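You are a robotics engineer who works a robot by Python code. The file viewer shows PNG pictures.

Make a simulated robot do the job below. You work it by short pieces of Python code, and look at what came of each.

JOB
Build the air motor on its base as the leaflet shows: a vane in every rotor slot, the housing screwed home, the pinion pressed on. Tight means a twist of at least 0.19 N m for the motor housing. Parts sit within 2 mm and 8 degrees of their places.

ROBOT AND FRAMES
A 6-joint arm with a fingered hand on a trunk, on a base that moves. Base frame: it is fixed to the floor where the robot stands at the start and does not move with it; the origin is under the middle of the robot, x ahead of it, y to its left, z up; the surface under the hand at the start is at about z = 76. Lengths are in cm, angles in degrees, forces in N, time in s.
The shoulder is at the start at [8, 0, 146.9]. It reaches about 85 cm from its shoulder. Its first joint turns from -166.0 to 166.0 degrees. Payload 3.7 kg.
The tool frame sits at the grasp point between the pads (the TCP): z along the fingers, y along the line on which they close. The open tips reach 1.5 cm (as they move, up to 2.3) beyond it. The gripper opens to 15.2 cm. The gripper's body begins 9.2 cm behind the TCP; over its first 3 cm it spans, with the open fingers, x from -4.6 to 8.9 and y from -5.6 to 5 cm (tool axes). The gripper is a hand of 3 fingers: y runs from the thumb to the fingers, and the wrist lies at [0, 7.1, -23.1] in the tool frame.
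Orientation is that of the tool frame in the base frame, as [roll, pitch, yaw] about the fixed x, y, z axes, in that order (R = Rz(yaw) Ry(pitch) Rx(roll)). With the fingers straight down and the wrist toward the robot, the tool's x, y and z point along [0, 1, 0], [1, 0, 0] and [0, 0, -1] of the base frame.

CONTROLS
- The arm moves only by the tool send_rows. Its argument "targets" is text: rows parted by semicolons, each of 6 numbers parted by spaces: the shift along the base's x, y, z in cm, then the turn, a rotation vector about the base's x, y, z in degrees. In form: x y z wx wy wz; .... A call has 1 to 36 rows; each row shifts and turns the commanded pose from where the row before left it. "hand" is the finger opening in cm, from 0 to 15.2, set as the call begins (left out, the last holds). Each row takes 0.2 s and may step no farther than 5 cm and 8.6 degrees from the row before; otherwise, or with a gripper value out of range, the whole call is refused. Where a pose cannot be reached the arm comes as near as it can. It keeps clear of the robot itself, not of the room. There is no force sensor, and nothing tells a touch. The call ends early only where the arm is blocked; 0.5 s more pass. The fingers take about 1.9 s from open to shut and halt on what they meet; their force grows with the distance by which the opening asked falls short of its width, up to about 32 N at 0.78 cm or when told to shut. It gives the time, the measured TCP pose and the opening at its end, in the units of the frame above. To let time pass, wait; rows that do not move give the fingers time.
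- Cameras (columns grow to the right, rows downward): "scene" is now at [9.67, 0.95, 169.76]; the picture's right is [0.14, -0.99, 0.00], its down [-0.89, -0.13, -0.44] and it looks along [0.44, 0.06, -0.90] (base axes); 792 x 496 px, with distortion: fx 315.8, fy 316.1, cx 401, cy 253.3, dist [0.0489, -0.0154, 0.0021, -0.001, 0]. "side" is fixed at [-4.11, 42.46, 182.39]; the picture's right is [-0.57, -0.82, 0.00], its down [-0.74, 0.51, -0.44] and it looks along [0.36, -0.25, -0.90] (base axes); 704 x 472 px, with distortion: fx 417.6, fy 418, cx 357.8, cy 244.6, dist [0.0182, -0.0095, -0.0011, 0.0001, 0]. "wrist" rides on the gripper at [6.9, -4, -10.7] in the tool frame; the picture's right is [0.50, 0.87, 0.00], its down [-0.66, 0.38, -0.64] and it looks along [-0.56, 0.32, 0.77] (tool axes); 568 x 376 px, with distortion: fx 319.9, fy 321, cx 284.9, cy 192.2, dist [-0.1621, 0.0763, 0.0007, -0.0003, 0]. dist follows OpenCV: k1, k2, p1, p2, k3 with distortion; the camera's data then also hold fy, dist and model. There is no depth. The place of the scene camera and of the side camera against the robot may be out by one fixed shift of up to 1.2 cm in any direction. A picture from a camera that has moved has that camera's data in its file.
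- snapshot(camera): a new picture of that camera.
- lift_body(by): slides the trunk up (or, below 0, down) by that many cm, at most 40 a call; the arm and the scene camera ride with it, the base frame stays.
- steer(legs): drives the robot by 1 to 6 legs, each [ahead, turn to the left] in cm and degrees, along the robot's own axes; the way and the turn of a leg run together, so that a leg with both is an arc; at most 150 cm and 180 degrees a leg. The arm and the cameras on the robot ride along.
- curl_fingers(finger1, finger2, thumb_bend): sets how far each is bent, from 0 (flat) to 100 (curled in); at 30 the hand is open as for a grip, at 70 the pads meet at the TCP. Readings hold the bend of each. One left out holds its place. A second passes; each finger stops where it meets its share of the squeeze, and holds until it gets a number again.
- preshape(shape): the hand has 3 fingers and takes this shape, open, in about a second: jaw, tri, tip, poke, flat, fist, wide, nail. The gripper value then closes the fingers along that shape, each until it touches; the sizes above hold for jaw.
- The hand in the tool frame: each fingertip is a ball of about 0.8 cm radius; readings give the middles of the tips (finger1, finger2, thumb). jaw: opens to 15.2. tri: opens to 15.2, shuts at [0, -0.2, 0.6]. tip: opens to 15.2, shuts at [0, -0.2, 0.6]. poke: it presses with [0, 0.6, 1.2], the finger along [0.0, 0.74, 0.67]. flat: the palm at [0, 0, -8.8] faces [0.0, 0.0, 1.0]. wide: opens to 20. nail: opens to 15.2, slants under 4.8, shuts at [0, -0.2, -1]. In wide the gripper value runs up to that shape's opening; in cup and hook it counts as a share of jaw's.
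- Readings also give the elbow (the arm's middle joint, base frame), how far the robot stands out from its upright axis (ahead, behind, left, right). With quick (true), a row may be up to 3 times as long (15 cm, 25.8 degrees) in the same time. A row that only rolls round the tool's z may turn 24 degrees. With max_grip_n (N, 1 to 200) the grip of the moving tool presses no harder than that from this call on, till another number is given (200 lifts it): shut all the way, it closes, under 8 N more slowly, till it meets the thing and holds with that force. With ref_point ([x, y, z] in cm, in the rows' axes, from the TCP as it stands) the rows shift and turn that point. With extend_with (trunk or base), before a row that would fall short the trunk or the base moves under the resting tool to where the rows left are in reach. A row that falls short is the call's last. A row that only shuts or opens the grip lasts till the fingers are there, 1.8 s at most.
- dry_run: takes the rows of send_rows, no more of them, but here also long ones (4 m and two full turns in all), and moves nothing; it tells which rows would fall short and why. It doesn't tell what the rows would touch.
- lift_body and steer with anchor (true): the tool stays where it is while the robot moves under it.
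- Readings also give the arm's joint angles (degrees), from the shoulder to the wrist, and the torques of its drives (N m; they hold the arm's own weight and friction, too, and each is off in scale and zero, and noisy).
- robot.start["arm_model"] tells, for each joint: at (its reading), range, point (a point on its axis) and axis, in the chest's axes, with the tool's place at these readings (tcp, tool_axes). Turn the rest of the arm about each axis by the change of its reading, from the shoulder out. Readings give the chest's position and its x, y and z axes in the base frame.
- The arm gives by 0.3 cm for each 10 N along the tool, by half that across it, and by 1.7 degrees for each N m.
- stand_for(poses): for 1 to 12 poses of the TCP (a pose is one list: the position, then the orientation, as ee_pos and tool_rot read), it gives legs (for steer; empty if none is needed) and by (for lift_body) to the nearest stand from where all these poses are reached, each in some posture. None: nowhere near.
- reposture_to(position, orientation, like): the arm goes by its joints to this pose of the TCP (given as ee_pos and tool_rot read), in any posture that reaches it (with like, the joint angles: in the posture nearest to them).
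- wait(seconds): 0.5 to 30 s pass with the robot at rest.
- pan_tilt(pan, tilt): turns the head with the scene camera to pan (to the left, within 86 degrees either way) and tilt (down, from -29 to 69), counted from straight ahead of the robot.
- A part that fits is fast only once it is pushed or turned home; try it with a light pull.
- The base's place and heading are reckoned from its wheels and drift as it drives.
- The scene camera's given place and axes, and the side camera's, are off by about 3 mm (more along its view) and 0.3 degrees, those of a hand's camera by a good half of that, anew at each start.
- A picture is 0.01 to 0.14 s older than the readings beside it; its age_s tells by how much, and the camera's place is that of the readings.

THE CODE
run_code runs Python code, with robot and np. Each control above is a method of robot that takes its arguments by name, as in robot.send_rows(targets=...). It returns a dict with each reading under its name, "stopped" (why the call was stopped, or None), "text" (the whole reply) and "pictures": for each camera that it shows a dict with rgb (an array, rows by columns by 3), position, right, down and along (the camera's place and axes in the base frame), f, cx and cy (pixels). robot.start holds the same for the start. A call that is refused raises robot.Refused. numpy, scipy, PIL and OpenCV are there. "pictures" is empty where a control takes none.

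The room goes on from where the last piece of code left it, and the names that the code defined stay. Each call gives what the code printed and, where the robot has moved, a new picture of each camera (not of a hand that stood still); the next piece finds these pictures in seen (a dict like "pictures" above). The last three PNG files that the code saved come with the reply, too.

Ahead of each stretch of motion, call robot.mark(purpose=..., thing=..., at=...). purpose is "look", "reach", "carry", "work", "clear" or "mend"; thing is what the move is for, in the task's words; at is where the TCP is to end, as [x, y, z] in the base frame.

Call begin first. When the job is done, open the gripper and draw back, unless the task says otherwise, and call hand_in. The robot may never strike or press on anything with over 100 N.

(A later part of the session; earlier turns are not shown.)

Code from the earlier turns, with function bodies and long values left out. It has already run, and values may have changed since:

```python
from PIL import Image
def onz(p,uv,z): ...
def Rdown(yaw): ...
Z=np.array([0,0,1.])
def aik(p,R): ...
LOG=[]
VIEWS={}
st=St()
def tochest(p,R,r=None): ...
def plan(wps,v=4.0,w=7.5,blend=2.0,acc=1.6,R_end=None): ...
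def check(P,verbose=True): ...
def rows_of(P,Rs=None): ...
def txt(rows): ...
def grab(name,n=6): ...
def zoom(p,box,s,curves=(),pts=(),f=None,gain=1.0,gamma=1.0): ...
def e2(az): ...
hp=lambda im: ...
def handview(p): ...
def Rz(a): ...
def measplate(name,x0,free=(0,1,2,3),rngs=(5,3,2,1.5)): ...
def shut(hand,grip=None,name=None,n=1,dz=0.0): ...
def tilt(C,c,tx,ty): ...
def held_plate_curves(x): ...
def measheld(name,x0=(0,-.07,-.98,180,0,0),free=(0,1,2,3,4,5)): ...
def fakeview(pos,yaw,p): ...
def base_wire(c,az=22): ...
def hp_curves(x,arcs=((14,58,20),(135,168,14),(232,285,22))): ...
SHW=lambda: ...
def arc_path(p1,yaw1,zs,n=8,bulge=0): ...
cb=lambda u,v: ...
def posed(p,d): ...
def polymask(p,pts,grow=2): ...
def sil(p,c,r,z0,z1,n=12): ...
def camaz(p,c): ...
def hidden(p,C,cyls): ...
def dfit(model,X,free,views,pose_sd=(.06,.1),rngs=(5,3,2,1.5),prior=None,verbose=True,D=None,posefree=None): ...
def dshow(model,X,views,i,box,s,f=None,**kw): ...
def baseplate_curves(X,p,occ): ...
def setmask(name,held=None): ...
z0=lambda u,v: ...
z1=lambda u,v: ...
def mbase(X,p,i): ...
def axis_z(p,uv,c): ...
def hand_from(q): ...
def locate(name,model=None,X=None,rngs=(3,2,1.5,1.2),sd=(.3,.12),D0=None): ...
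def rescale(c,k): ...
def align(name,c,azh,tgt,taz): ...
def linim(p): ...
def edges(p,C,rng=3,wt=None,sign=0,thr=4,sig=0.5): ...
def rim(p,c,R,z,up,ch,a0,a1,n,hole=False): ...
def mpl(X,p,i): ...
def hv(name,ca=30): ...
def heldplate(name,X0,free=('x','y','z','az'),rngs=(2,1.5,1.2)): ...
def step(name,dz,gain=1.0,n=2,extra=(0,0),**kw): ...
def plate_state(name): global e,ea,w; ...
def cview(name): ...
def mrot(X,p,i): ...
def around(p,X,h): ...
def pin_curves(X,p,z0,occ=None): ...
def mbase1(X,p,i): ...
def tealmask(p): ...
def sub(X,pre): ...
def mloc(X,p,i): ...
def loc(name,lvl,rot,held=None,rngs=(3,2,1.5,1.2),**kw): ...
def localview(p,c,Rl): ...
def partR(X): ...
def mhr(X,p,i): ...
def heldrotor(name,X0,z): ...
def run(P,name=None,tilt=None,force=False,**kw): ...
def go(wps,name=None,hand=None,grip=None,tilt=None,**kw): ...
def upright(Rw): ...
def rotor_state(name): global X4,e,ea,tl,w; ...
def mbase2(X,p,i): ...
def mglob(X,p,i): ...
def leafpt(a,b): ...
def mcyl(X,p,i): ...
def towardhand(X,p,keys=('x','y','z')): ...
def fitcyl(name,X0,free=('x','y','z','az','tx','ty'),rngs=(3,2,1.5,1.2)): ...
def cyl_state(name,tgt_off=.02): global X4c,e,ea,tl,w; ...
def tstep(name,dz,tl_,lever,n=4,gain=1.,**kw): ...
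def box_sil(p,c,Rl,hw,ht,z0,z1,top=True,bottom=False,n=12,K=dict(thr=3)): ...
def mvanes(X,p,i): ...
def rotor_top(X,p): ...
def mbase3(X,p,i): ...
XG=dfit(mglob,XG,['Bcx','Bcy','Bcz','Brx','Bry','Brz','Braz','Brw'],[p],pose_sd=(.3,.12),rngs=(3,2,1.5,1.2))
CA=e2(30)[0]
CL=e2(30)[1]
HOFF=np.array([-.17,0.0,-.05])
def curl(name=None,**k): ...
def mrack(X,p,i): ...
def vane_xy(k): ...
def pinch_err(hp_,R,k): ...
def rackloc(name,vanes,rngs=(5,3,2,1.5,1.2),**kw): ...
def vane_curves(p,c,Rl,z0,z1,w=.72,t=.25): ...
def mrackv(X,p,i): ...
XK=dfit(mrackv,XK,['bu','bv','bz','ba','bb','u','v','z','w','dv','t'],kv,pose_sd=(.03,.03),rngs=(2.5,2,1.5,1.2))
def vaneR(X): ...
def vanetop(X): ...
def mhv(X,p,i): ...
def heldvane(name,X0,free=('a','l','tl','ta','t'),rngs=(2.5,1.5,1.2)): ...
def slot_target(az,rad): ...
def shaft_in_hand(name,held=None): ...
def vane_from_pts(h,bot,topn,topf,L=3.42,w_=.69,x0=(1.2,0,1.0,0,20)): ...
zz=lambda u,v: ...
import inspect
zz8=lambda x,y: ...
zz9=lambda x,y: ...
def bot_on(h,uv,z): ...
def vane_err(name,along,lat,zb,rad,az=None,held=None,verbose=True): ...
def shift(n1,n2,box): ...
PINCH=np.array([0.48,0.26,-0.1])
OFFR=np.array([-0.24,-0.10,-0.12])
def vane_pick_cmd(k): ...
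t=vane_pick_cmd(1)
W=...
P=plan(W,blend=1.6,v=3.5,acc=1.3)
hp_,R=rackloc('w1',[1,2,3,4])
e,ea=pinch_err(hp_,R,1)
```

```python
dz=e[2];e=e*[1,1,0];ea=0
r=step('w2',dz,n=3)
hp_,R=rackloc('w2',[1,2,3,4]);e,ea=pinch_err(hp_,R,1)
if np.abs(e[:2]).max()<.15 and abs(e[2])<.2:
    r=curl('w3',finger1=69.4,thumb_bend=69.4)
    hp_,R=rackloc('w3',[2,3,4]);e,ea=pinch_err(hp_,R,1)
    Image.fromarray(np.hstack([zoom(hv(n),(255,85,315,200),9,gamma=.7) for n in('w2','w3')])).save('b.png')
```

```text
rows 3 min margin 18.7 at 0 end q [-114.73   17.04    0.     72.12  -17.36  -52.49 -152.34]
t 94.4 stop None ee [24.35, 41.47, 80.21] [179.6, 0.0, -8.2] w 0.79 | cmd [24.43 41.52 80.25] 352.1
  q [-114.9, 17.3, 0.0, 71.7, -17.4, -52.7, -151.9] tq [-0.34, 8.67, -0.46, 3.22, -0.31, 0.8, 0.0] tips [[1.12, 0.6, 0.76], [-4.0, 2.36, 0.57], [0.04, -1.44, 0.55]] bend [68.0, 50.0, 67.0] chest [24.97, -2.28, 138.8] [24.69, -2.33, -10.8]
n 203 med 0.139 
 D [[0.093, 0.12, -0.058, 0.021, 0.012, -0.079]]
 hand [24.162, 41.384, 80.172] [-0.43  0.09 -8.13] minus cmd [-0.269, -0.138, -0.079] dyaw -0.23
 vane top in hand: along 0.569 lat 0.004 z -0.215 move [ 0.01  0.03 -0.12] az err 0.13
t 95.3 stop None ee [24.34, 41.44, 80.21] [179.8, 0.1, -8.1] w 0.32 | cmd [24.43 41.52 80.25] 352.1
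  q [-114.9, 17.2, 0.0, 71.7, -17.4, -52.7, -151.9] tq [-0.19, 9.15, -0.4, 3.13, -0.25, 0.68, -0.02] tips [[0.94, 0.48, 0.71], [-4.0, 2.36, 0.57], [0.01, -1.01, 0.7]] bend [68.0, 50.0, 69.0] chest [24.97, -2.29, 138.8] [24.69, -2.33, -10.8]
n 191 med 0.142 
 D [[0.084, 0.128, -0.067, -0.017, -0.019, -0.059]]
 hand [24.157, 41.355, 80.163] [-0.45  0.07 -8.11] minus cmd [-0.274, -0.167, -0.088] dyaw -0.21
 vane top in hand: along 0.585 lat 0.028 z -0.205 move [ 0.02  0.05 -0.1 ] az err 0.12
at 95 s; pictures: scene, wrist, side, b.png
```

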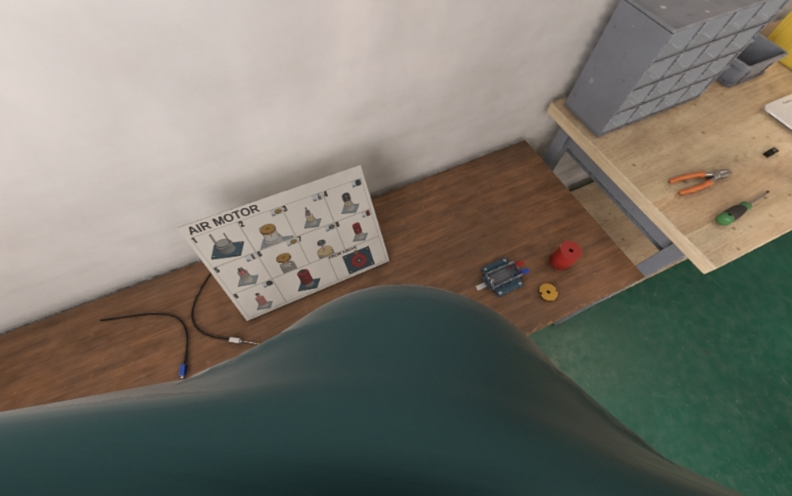

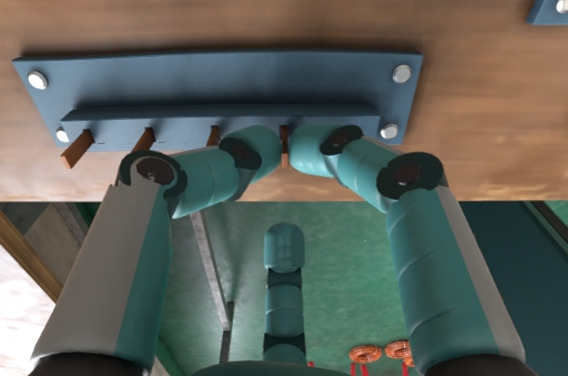

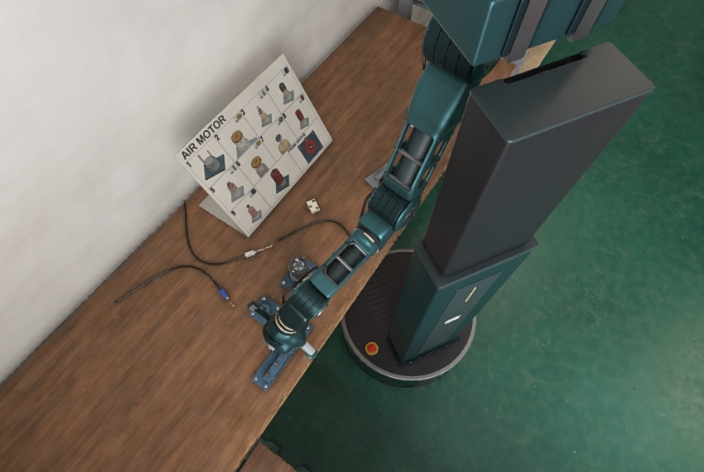

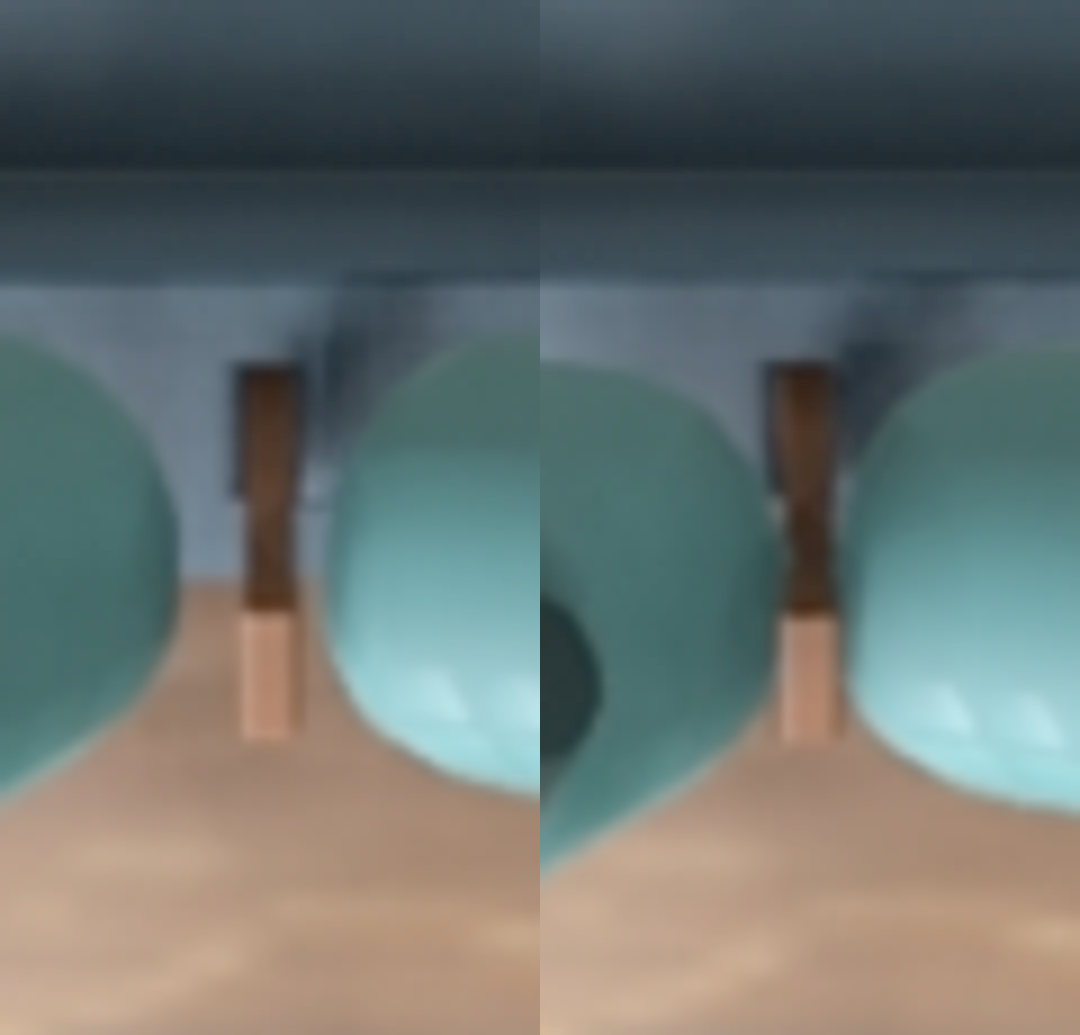

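```python
grab('w3b')
print([k for k in VIEWS if k[0]=='v'])
for n1,n2 in(('v3','w3'),('v4','w3'),('v9','w3'),('w3','w3b'),('w2','w3')):
    try: print(n1,n2,'thumb',shift(n1,n2,(228,143,258,168)),'f1',shift(n1,n2,(318,133,348,153)),'thumb j',shift(n1,n2,(135,158,180,190)),'f1 j',shift(n1,n2,(385,160,430,195)))
    except Exception as ex: print(n1,n2,'x')
for n in('v3','v4','w3'): print(n,VIEWS[n]['r']['bend'],VIEWS[n]['r']['fingertips'],VIEWS[n]['r']['gripper_width'])
Image.fromarray(np.vstack([zoom(hv(n),(200,110,380,190),6,gamma=.7) for n in('v3','w3b')])).save('b.png')
print(r['text'])
```

```text
['v0', 'v1', 'v2', 'v3', 'v4', 'v5', 'v6', 'v7', 'v8', 'v9', 'v10', 'v11', 'v12', 'v13', 'v14']
v3 w3 thumb (array([0.5, 0.2]), 1.0) f1 (array([ 0.08, -0.09]), 1.0) thumb j (array([0.72, 0.25]), 1.0) f1 j (array([ 0.05, -0.01]), 1.0)
v4 w3 thumb (array([0.44, 0.24]), 0.99) f1 (array([ 0.22, -0.12]), 0.99) thumb j (array([0.7 , 0.22]), 0.99) f1 j (array([ 0.04, -0.01]), 0.99)
v9 w3 thumb (array([0.32, 0.36]), 0.99) f1 (array([ 1.29, -0.74]), 0.92) thumb j (array([0.37, 0.19]), 0.99) f1 j (array([0.01, 0.78]), 0.81)
w3 w3b thumb (array([-0.02, -0.01]), 1.0) f1 (array([-0.01,  0.01]), 1.0) thumb j (array([0., 0.]), 1.0) f1 j (array([-0.02,  0.01]), 1.0)
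w2 w3 thumb (array([8.88, 3.82]), 0.99) f1 (array([-4.56,  2.12]), 0.99) thumb j (array([-3.94, -4.39]), 0.62) f1 j (array([-5.35,  2.05]), 0.98)
v3 [69.0, 50.0, 69.0] [[0.85, 0.58, 0.72], [-4.0, 2.36, 0.57], [-0.03, -1.01, 0.55]] 0.33
v4 [69.0, 50.0, 69.0] [[0.85, 0.58, 0.72], [-4.0, 2.36, 0.57], [-0.03, -1.01, 0.55]] 0.35
w3 [68.0, 50.0, 69.0] [[0.94, 0.48, 0.71], [-4.0, 2.36, 0.57], [0.01, -1.01, 0.7]] 0.32
clock: 95.3
ee_pos: [24.34, 41.44, 80.21]
tool_rot: [179.8, 0.1, -8.1]
gripper_width: 0.32
shape: fingers
bend: [68.0, 50.0, 69.0]
fingertips: [[0.94, 0.48, 0.71], [-4.0, 2.36, 0.57], [0.01, -1.01, 0.7]]
joint angles: [-114.9, 17.2, 0.0, 71.7, -17.4, -52.7, -151.9]
joint torques: [-0.19, 9.15, -0.4, 3.13, -0.25, 0.68, -0.02]
elbow: [29.64, 9.04, 107.44]
trunk travel left (down, up): [-75.0, 9.0]
robot x, y, heading: [24.69, -2.33, -10.8]
stands out: [26.8, 26.8, 49.3, 30.4]
chest position: [24.97, -2.29, 138.8]
chest axes: [[0.9816, -0.1911, 0.0], [0.1911, 0.9816, -0.0001], [0.0, 0.0001, 1.0]]
head pan, tilt: [8.1, 63.9]
at 95 s; pictures: b.png
```

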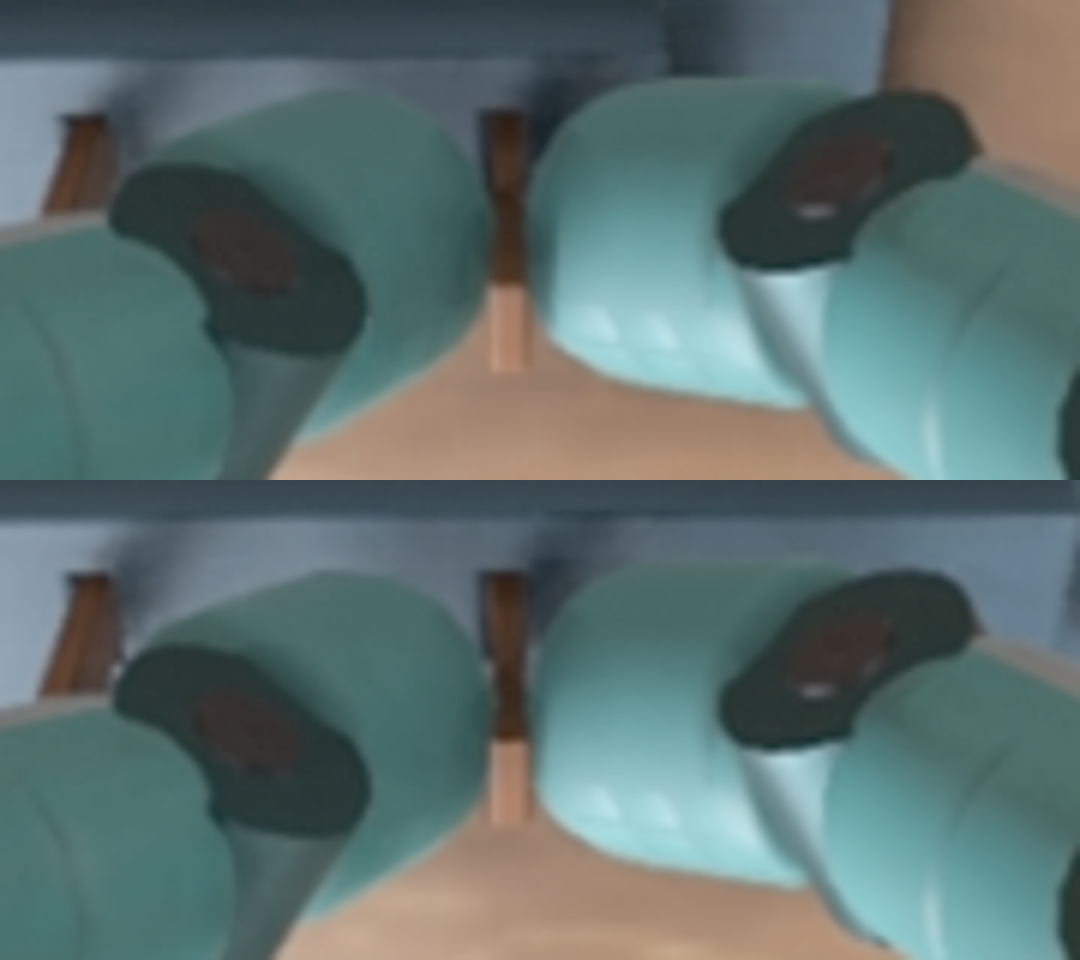

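```python
OFFM=np.array([-0.28,0.05,0.0])
def slot_cmd(az,rad,z,along=.585): return slot_target(az,rad-along)+Z*z-OFFM
def carry_path(az,rad=1.65,z=89.7):
    C=slot_cmd(az,rad,z);B=slot_cmd(az,2.3,92.6);A=slot_cmd(az,-3,93.2)
    return [(st.p[0],st.p[1],85.2,st.yaw),(*(st.p[:2]*.55+A[:2]*.45),91,325),(*A,292),(*B,az+330+11),(*C,az+330)]
az2=XG['Braz']-72
P=plan(carry_path(az2),blend=1.2,v=3.5,w=8,acc=1.0);print(P.round(2));check(P)
Rs=[Rdown(a[3]) for a in P];rows,_,_=rows_of(P,Rs);print(robot.dry_run(targets=txt(rows))['text'])
```

```text
[[ 24.43  41.52  80.95 352.1 ]
 [ 24.43  41.52  82.63 352.1 ]
 [ 24.67  41.38  85.27 351.01]
 [ 26.43  40.34  87.12 343.12]
 [ 28.21  39.3   88.82 335.18]
 [ 29.98  38.26  90.52 327.25]
 [ 31.75  37.22  91.38 319.31]
 [ 33.53  36.17  91.91 311.37]
 [ 35.31  35.13  92.44 303.43]
 [ 37.09  34.08  92.97 295.49]
 [ 38.31  32.5   93.06 287.55]
 [ 39.1   30.49  92.82 279.61]
 [ 39.75  28.84  92.31 271.68]
 [ 39.67  29.04  90.9  266.  ]
 [ 39.59  29.23  90.   262.6 ]
 [ 39.57  29.29  89.7  261.47]]
rows 16 min margin 1.8 at 15 end q [-101.42    8.9     0.    104.39  -43.72 -113.25  -99.07]
every row is in reach
fingertips at the last pose, as now bent (base frame): [[38.8, 28.4, 89.0], [37.7, 33.5, 89.1], [40.4, 29.1, 89.1]]
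at 95 s; pictures: scene, wrist, side
```

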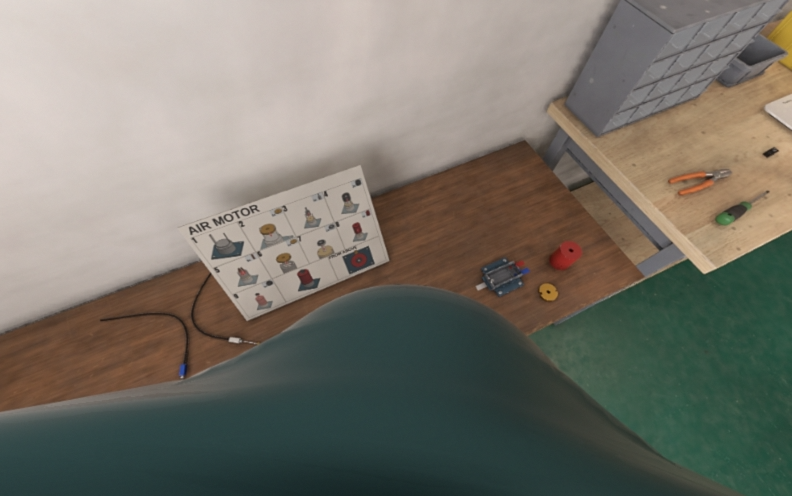

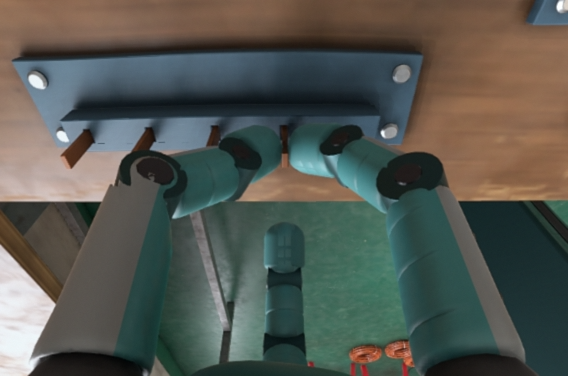

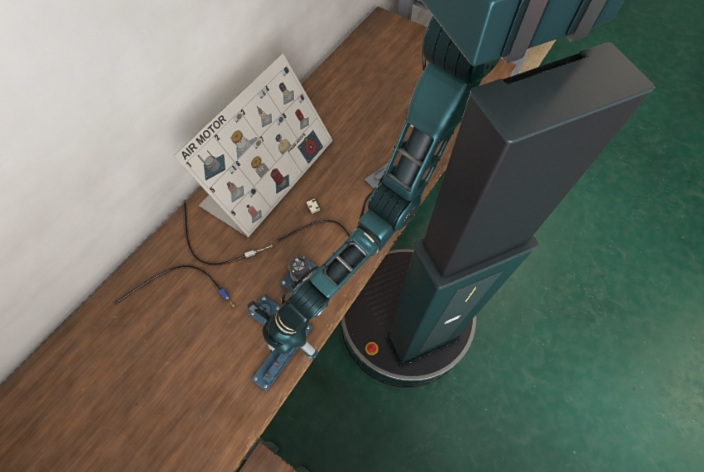

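```python
robot.mark(purpose='carry',thing='vane 2',at=slot_cmd(az2,1.1,87.0).round(1).tolist())
r=run(P,'w4')
XG['Bfull']=(0,)
try: hp_,R,s=shaft_in_hand('w4')
except Exception as ex: print(ex)
zoom(hv('w4'),(245,60,325,190),8,f='b.png',gamma=.7)
dshow(mglob,XG,[VIEWS['w4']],0,(130,0,440,260),3.5,f='a.png');
```

```text
rows 16 min margin 1.8 at 15 end q [-101.42    8.9     0.    104.39  -43.72 -113.25  -99.07]
t 98.8 stop None ee [39.32, 29.23, 89.62] [179.7, -0.1, -98.6] w 0.32 | cmd [39.57 29.29 89.7 ] 261.5
  q [-101.6, 8.9, 0.0, 104.1, -43.5, -113.3, -98.7] tq [-0.31, 6.99, -0.47, 2.65, -0.5, 0.29, -0.05] tips [[0.94, 0.48, 0.71], [-4.0, 2.36, 0.57], [0.01, -1.01, 0.7]] bend [68.0, 50.0, 69.0] chest [24.98, -2.3, 138.8] [24.69, -2.33, -10.8]
n 210 med 0.125 
 D [[-0.088, 0.008, -0.043, -0.014, -0.077, -0.085]]
 hand [39.297, 29.323, 89.685] [ -0.11   0.   -98.63] minus cmd [-0.272, 0.03, -0.015] dyaw -0.10
 shaft top in hand: along -1.086 lat 0.001 z -1.606
at 99 s; pictures: scene, wrist, side, b.png, a.png
```

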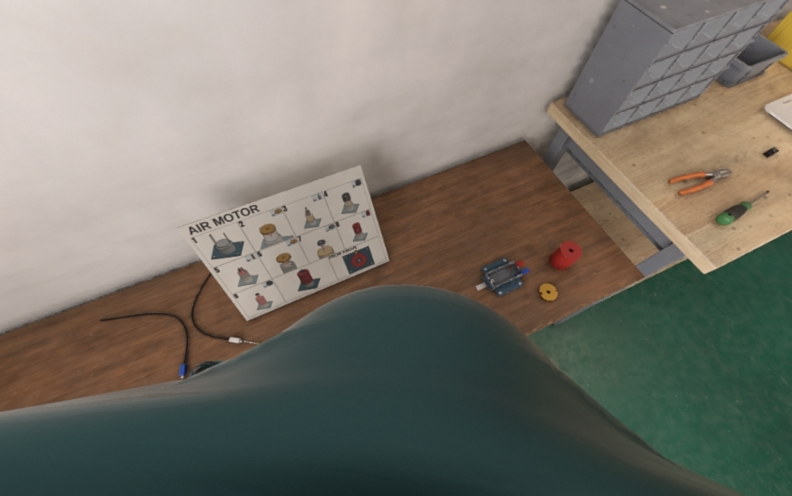

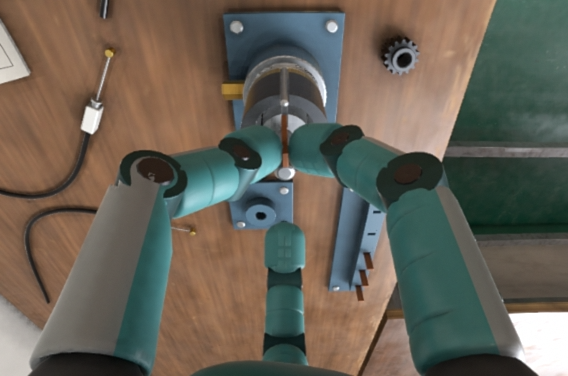

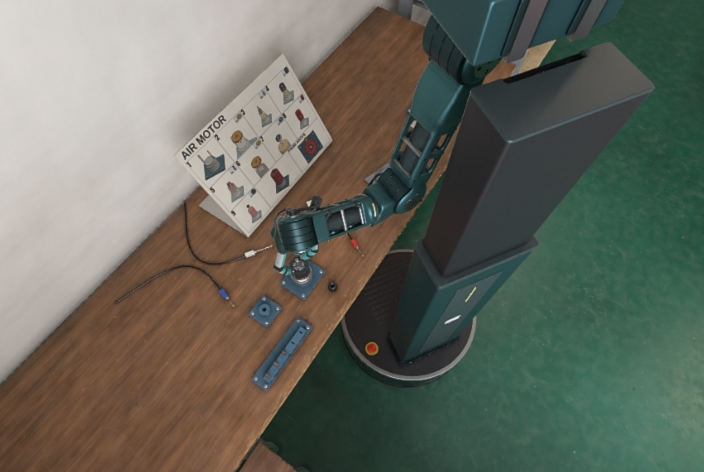

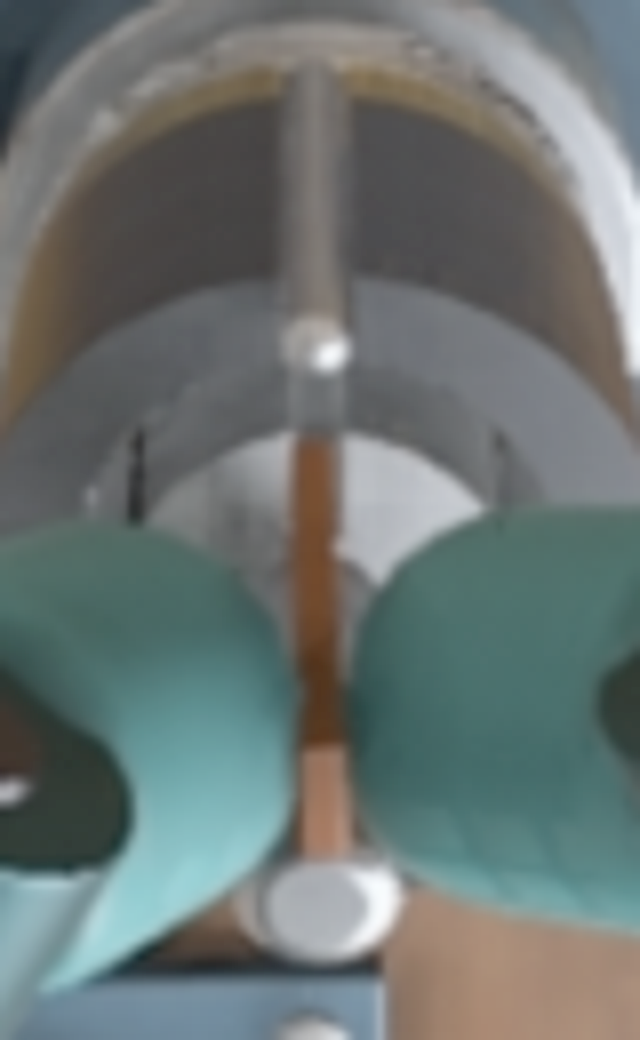

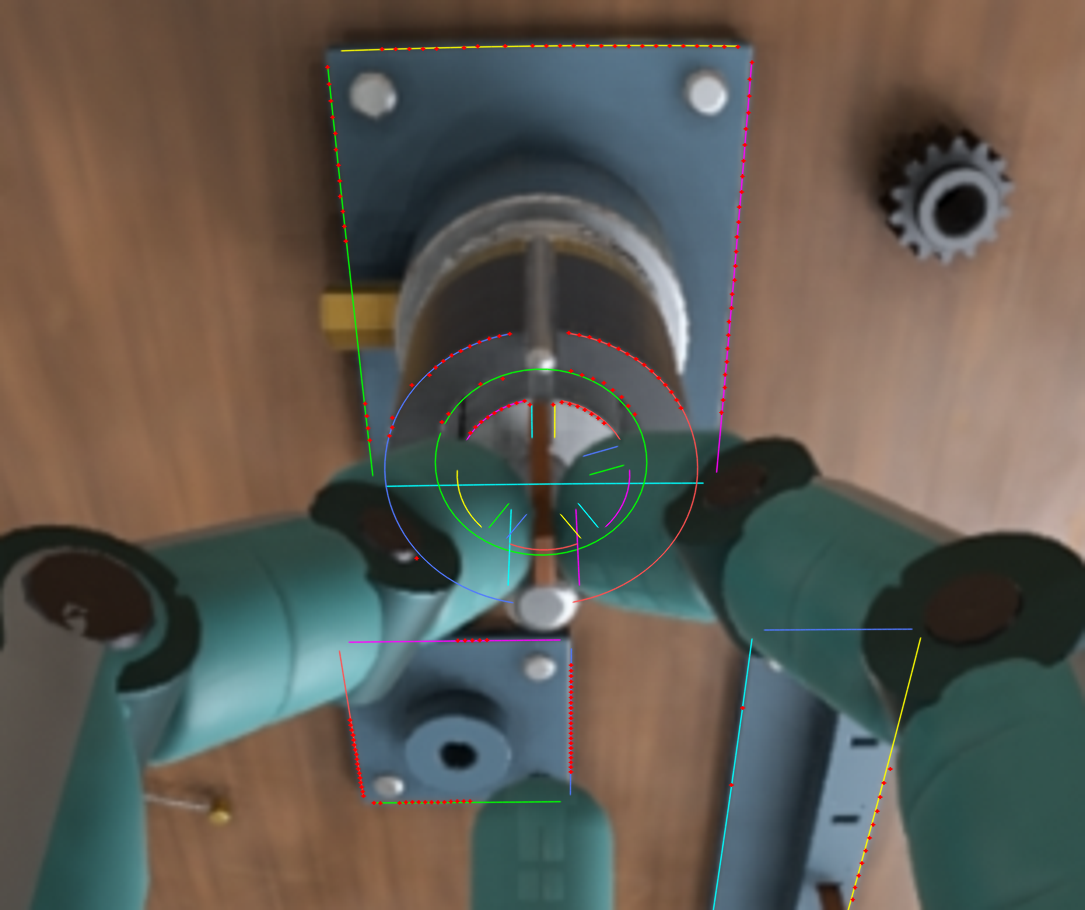

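```python
def px(x,y,x0,y0,s): return ((x+.5)/s-.5+x0,(y+.5)/s-.5+y0)
h=hv('w4');ft=onz(h,px(313,437,245,60,8),-3.63);tp=onz(h,px(326,745,245,60,8),-.205);print('foot out edge',ft@CA,ft@CL,'top',tp@CA,tp@CL)
FA,FL,FZ=ft@CA-.345,ft@CL,-3.63
e,ea=vane_err('w4',FA,FL,FZ,1.13,az=az2);ea=0
r=step('w5',-1.1,n=3)
e,ea=vane_err('w5',FA,FL,FZ,1.13,az=az2)
Image.fromarray(np.hstack([zoom(hv(n),(268,95,302,140),16,gamma=.7) for n in('w4','w5')])).save('b.png')
```

```text
foot out edge 0.9464598269287227 0.05909251893579264 top 0.9280122278493965 -0.016736363828052103
n 210 med 0.125 
 D [[-0.088, 0.008, -0.043, -0.014, -0.077, -0.085]]
 hand [39.297, 29.323, 89.685] [ -0.11   0.   -98.63] minus cmd [-0.272, 0.03, -0.015] dyaw -0.10
 foot z 86.055  err radial -0.555 lateral -0.052 az 0.10
rows 3 min margin 2.3 at 0 end q [-101.85    9.26    0.    101.43  -43.02 -111.63  -96.84]
t 99.9 stop None ee [39.13, 29.68, 88.52] [179.8, -0.2, -98.4] w 0.32 | cmd [39.32 29.79 88.6 ] 261.5
  q [-102.0, 9.2, 0.0, 101.2, -42.8, -111.6, -96.6] tq [-0.47, 7.42, -0.5, 2.74, -0.47, 0.24, -0.01] tips [[0.94, 0.48, 0.71], [-4.0, 2.36, 0.57], [0.01, -1.01, 0.7]] bend [68.0, 50.0, 69.0] chest [24.97, -2.3, 138.8] [24.69, -2.33, -10.8]
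n 212 med 0.162 
 D [[0.059, -0.063, 0.093, 0.052, -0.122, -0.044]]
 hand [39.022, 29.753, 88.592] [ -0.14  -0.   -98.49] minus cmd [-0.296, -0.038, -0.008] dyaw 0.04
 foot z 84.961  err radial -0.054 lateral 0.047 az -0.04
at 100 s; pictures: scene, wrist, side, b.png
```

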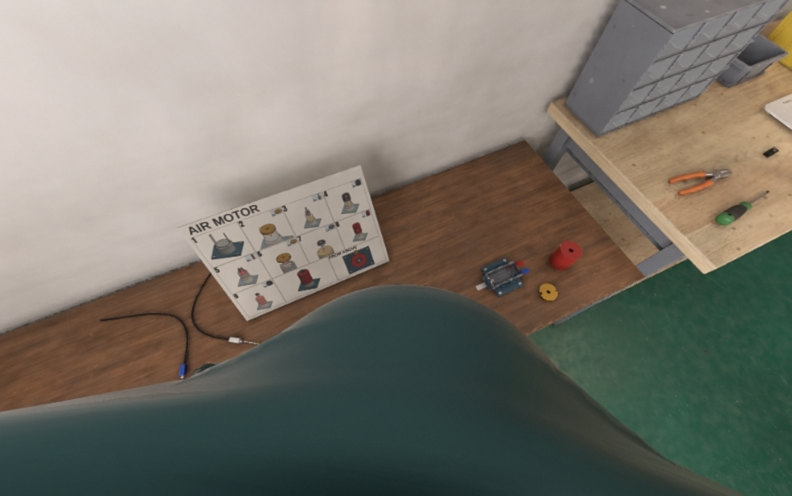

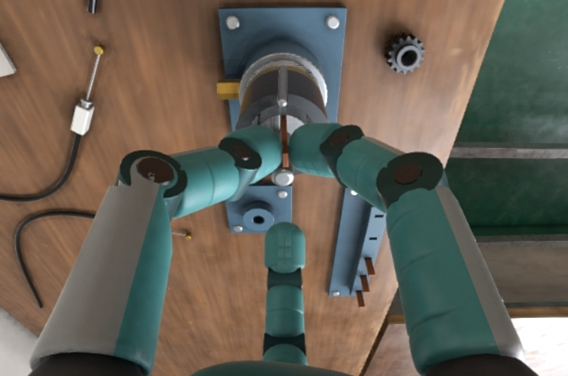

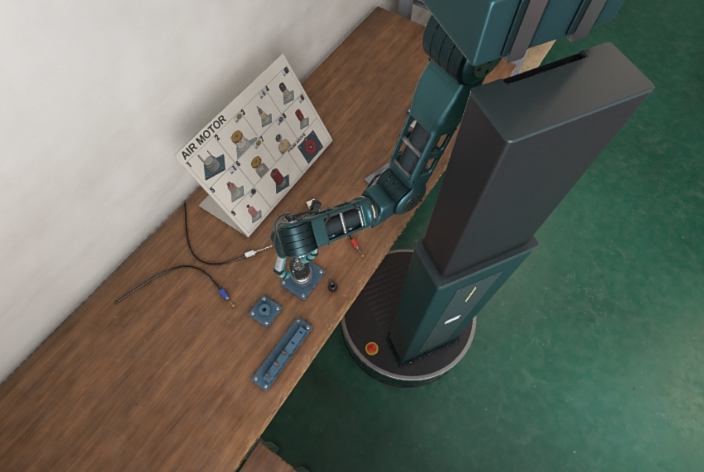

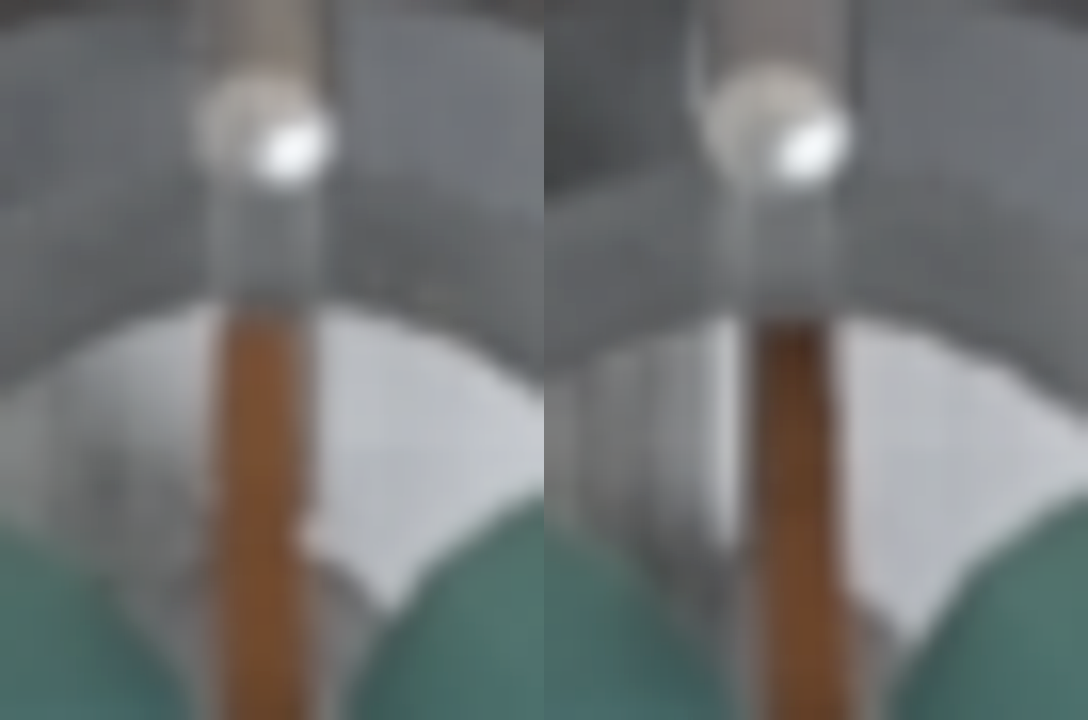

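```python
ea=0;e=e*0.85
r=step('w6',-0.2,n=2)
e,ea=vane_err('w6',FA,FL,FZ,1.13,az=az2)
Image.fromarray(np.hstack([zoom(hv(n),(268,95,302,175),13,gamma=.7) for n in('w5','w6')])).save('b.png')
```

```text
rows 2 min margin 3.6 at 0 end q [-101.8     9.28    0.    100.96  -42.9  -111.27  -96.54]
t 100.3 stop None ee [39.14, 29.62, 88.34] [179.8, -0.2, -98.4] w 0.32 | cmd [39.34 29.85 88.4 ] 261.5
  q [-102.1, 9.2, 0.0, 101.0, -42.7, -111.4, -96.4] tq [-0.24, 6.6, -0.5, 2.54, -0.5, 0.23, 0.0] tips [[0.94, 0.48, 0.71], [-4.0, 2.36, 0.57], [0.01, -1.01, 0.7]] bend [68.0, 50.0, 69.0] chest [24.97, -2.29, 138.8] [24.69, -2.33, -10.8]
n 213 med 0.174 
 D [[-0.072, 0.024, 0.023, 0.068, -0.066, -0.184]]
 hand [39.014, 29.795, 88.463] [ -0.17  -0.02 -98.41] minus cmd [-0.325, -0.053, 0.063] dyaw 0.12
 foot z 84.832  err radial -0.011 lateral 0.040 az -0.12
at 100 s; pictures: scene, wrist, side, b.png
```

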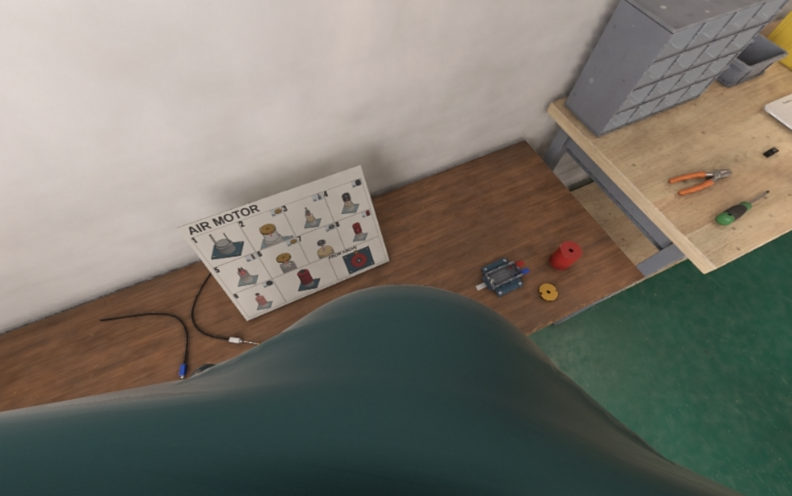

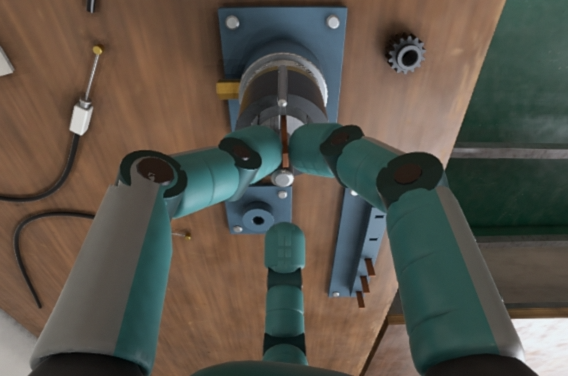

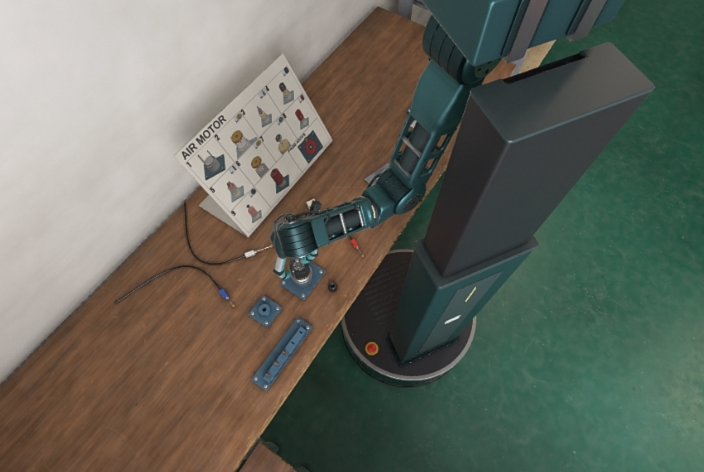

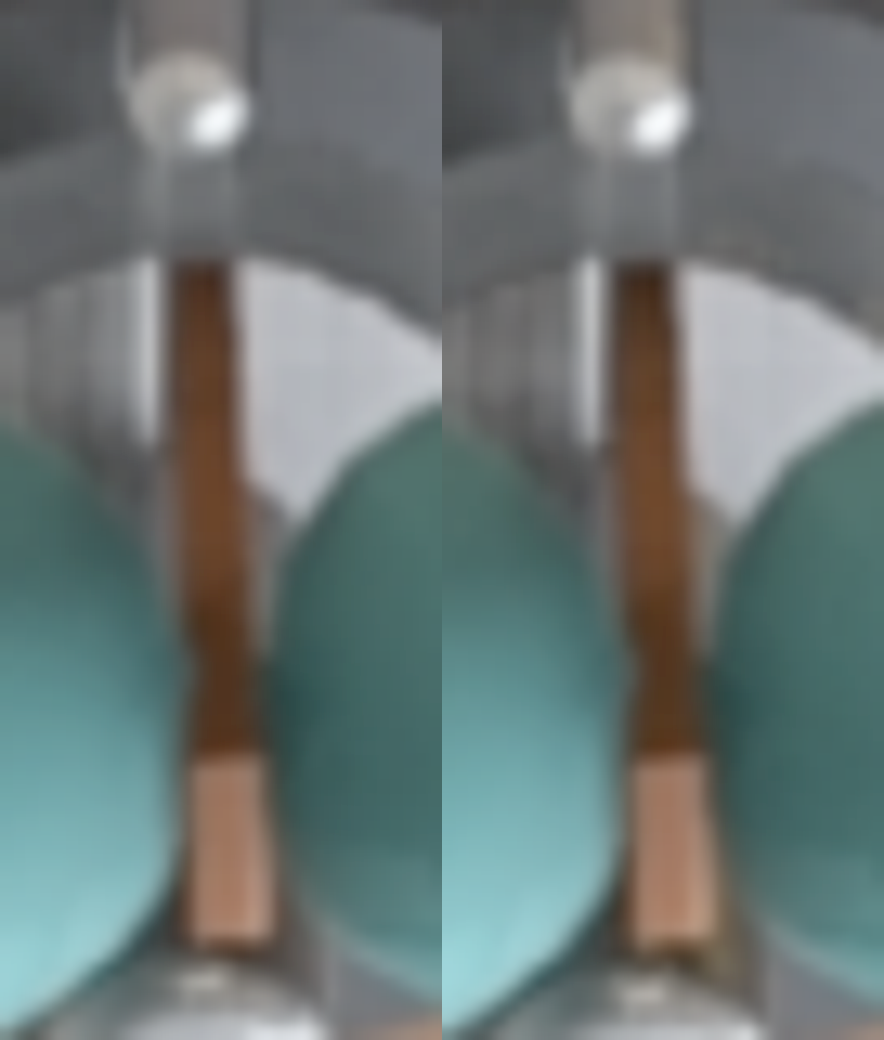

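```python
u,v=e2(az2);e=v*0.04;ea=0
r=step('w7',-0.42,n=4)
e,ea=vane_err('w7',FA,FL,FZ,1.13,az=az2)
Image.fromarray(np.hstack([zoom(hv(n),(268,95,302,175),13,gamma=.7) for n in('w6','w7')])).save('b.png')
```

```text
rows 4 min margin 3.9 at 0 end q [-101.73    9.14    0.    100.22  -42.67 -110.58  -95.95]
t 101.6 stop None ee [39.18, 29.87, 87.95] [179.8, -0.2, -98.4] w 0.32 | cmd [39.38 29.86 87.98] 261.5
  q [-101.8, 9.2, 0.0, 100.0, -42.4, -110.5, -95.9] tq [-0.36, 6.7, -0.4, 2.85, -0.62, 0.04, 0.01] tips [[0.94, 0.48, 0.71], [-4.0, 2.36, 0.57], [0.01, -1.01, 0.7]] bend [68.0, 50.0, 69.0] chest [24.98, -2.28, 138.8] [24.69, -2.33, -10.8]
n 185 med 0.164 
 D [[-0.083, 0.097, 0.077, 0.043, -0.131, -0.048]]
 hand [39.111, 29.896, 87.975] [ -0.07   0.02 -98.49] minus cmd [-0.265, 0.033, -0.005] dyaw 0.05
 foot z 84.345  err radial 0.047 lateral -0.093 az -0.05
at 102 s; pictures: scene, wrist, side, b.png
```

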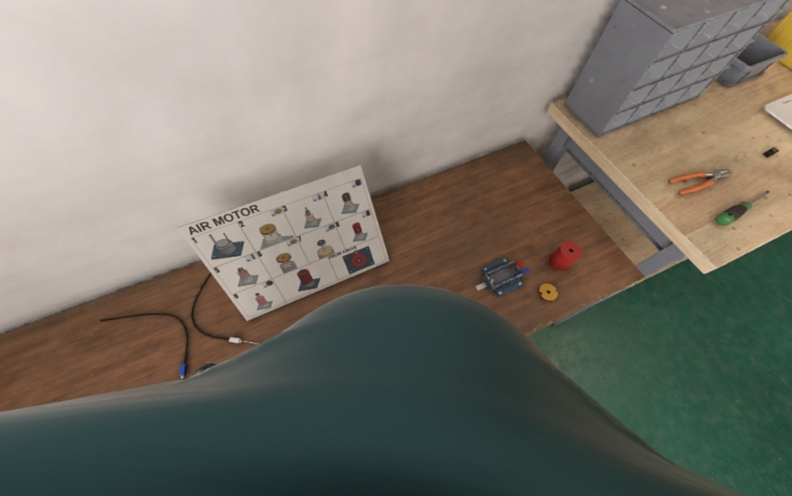

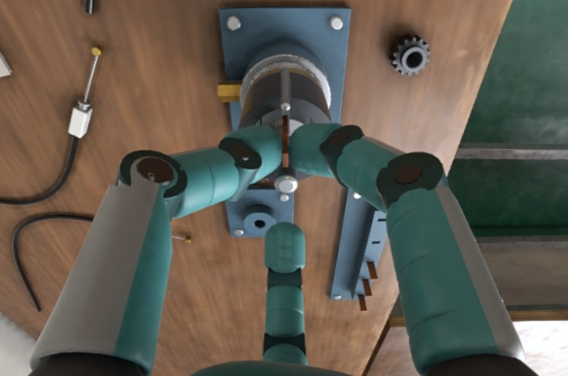

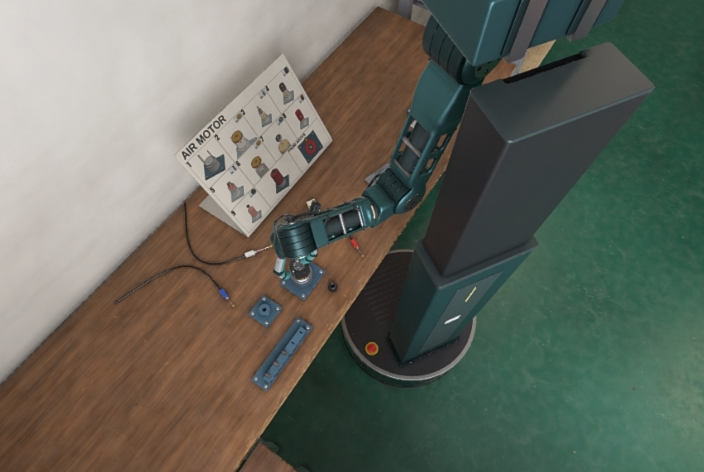

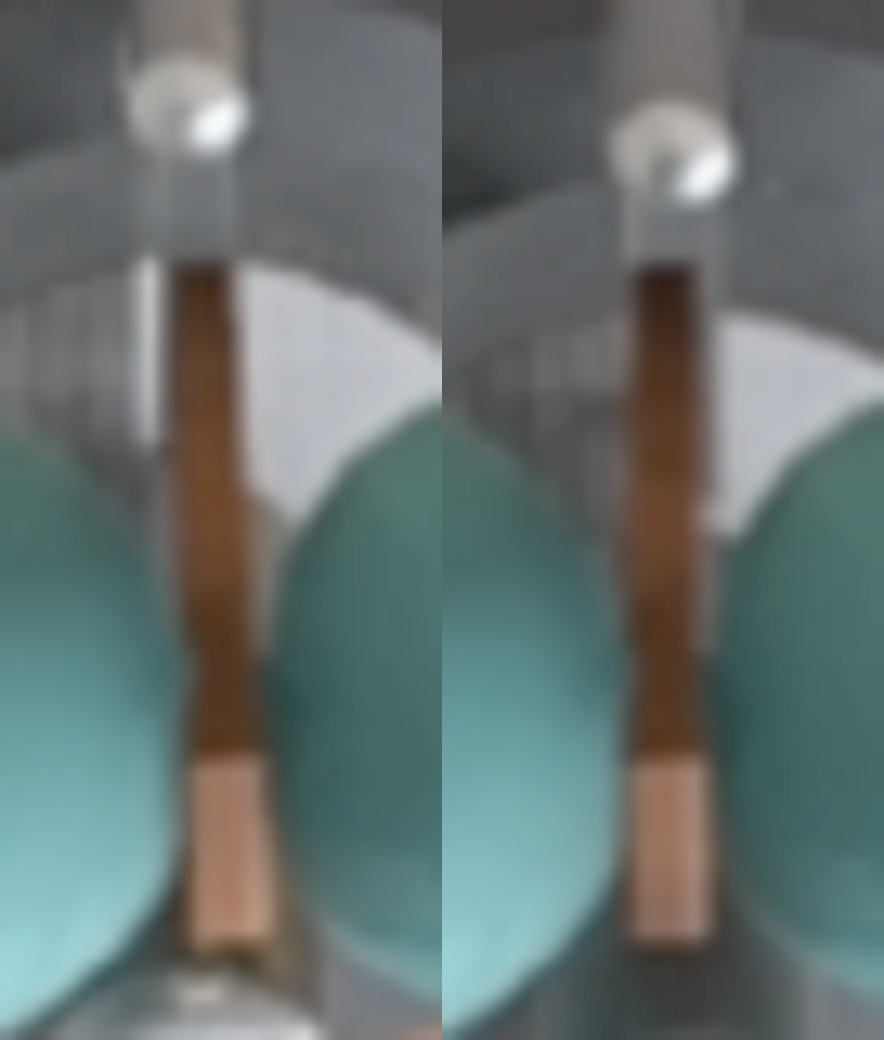

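```python
def turn_cmd(az,z,rad=1.16,along=None):
    along=FA if along is None else along;f=np.clip((az+68.5)/72,0,1.2);off=np.array([-.28,0.0,0])*(1-f)+np.array([-.30,-.11,0])*f
    u,v=e2(az);return np.r_[slot_target(az,rad-along)-v*0.02+Z*z-off,az+330]
print(turn_cmd(az2,87.0),st.p)
robot.mark(purpose='work',thing='rotor (turned by vane 2)',at=turn_cmd(az2+72,87.0)[:3].round(1).tolist())
a0=turn_cmd(az2,87.0);s=np.r_[st.p,st.yaw]
P=np.array([s+(a0-s)*f for f in(.4,.8,1)]+[turn_cmd(az2+d,87.0) for d in(3,8,13,16)])
r=run(P,'w8')
hp_,R,s=shaft_in_hand('w8')
Image.fromarray(np.hstack([zoom(hv(n),(250,85,320,215),8,gamma=.7) for n in('w7','w8')])).save('b.png')
```

```text
[ 39.36  29.81  87.   261.47] [39.38 29.86 87.98]
rows 7 min margin 5.0 at 0 end q [-101.59    5.66    0.    102.6   -40.34  -99.6  -107.03]
t 103.7 stop None ee [39.29, 29.94, 86.88] [179.8, -0.1, -82.6] w 0.23 | cmd [39.51 29.9  87.  ] 277.5
  q [-101.8, 5.7, 0.0, 102.2, -40.2, -99.5, -106.6] tq [-0.17, 6.66, -0.39, 2.82, -0.58, 0.47, -0.06] tips [[0.87, 0.45, 0.51], [-4.0, 2.36, 0.57], [0.01, -1.01, 0.7]] bend [70.0, 50.0, 69.0] chest [24.97, -2.31, 138.8] [24.69, -2.33, -10.8]
n 174 med 0.097 
 D [[0.014, -0.031, 0.047, 0.041, -0.167, -0.046]]
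 hand [39.185, 29.892, 86.957] [ -0.01   0.08 -82.64] minus cmd [-0.322, -0.011, -0.043] dyaw -0.10
 shaft top in hand: along -0.527 lat 0.042 z 1.122
at 104 s; pictures: scene, wrist, side, b.png
```

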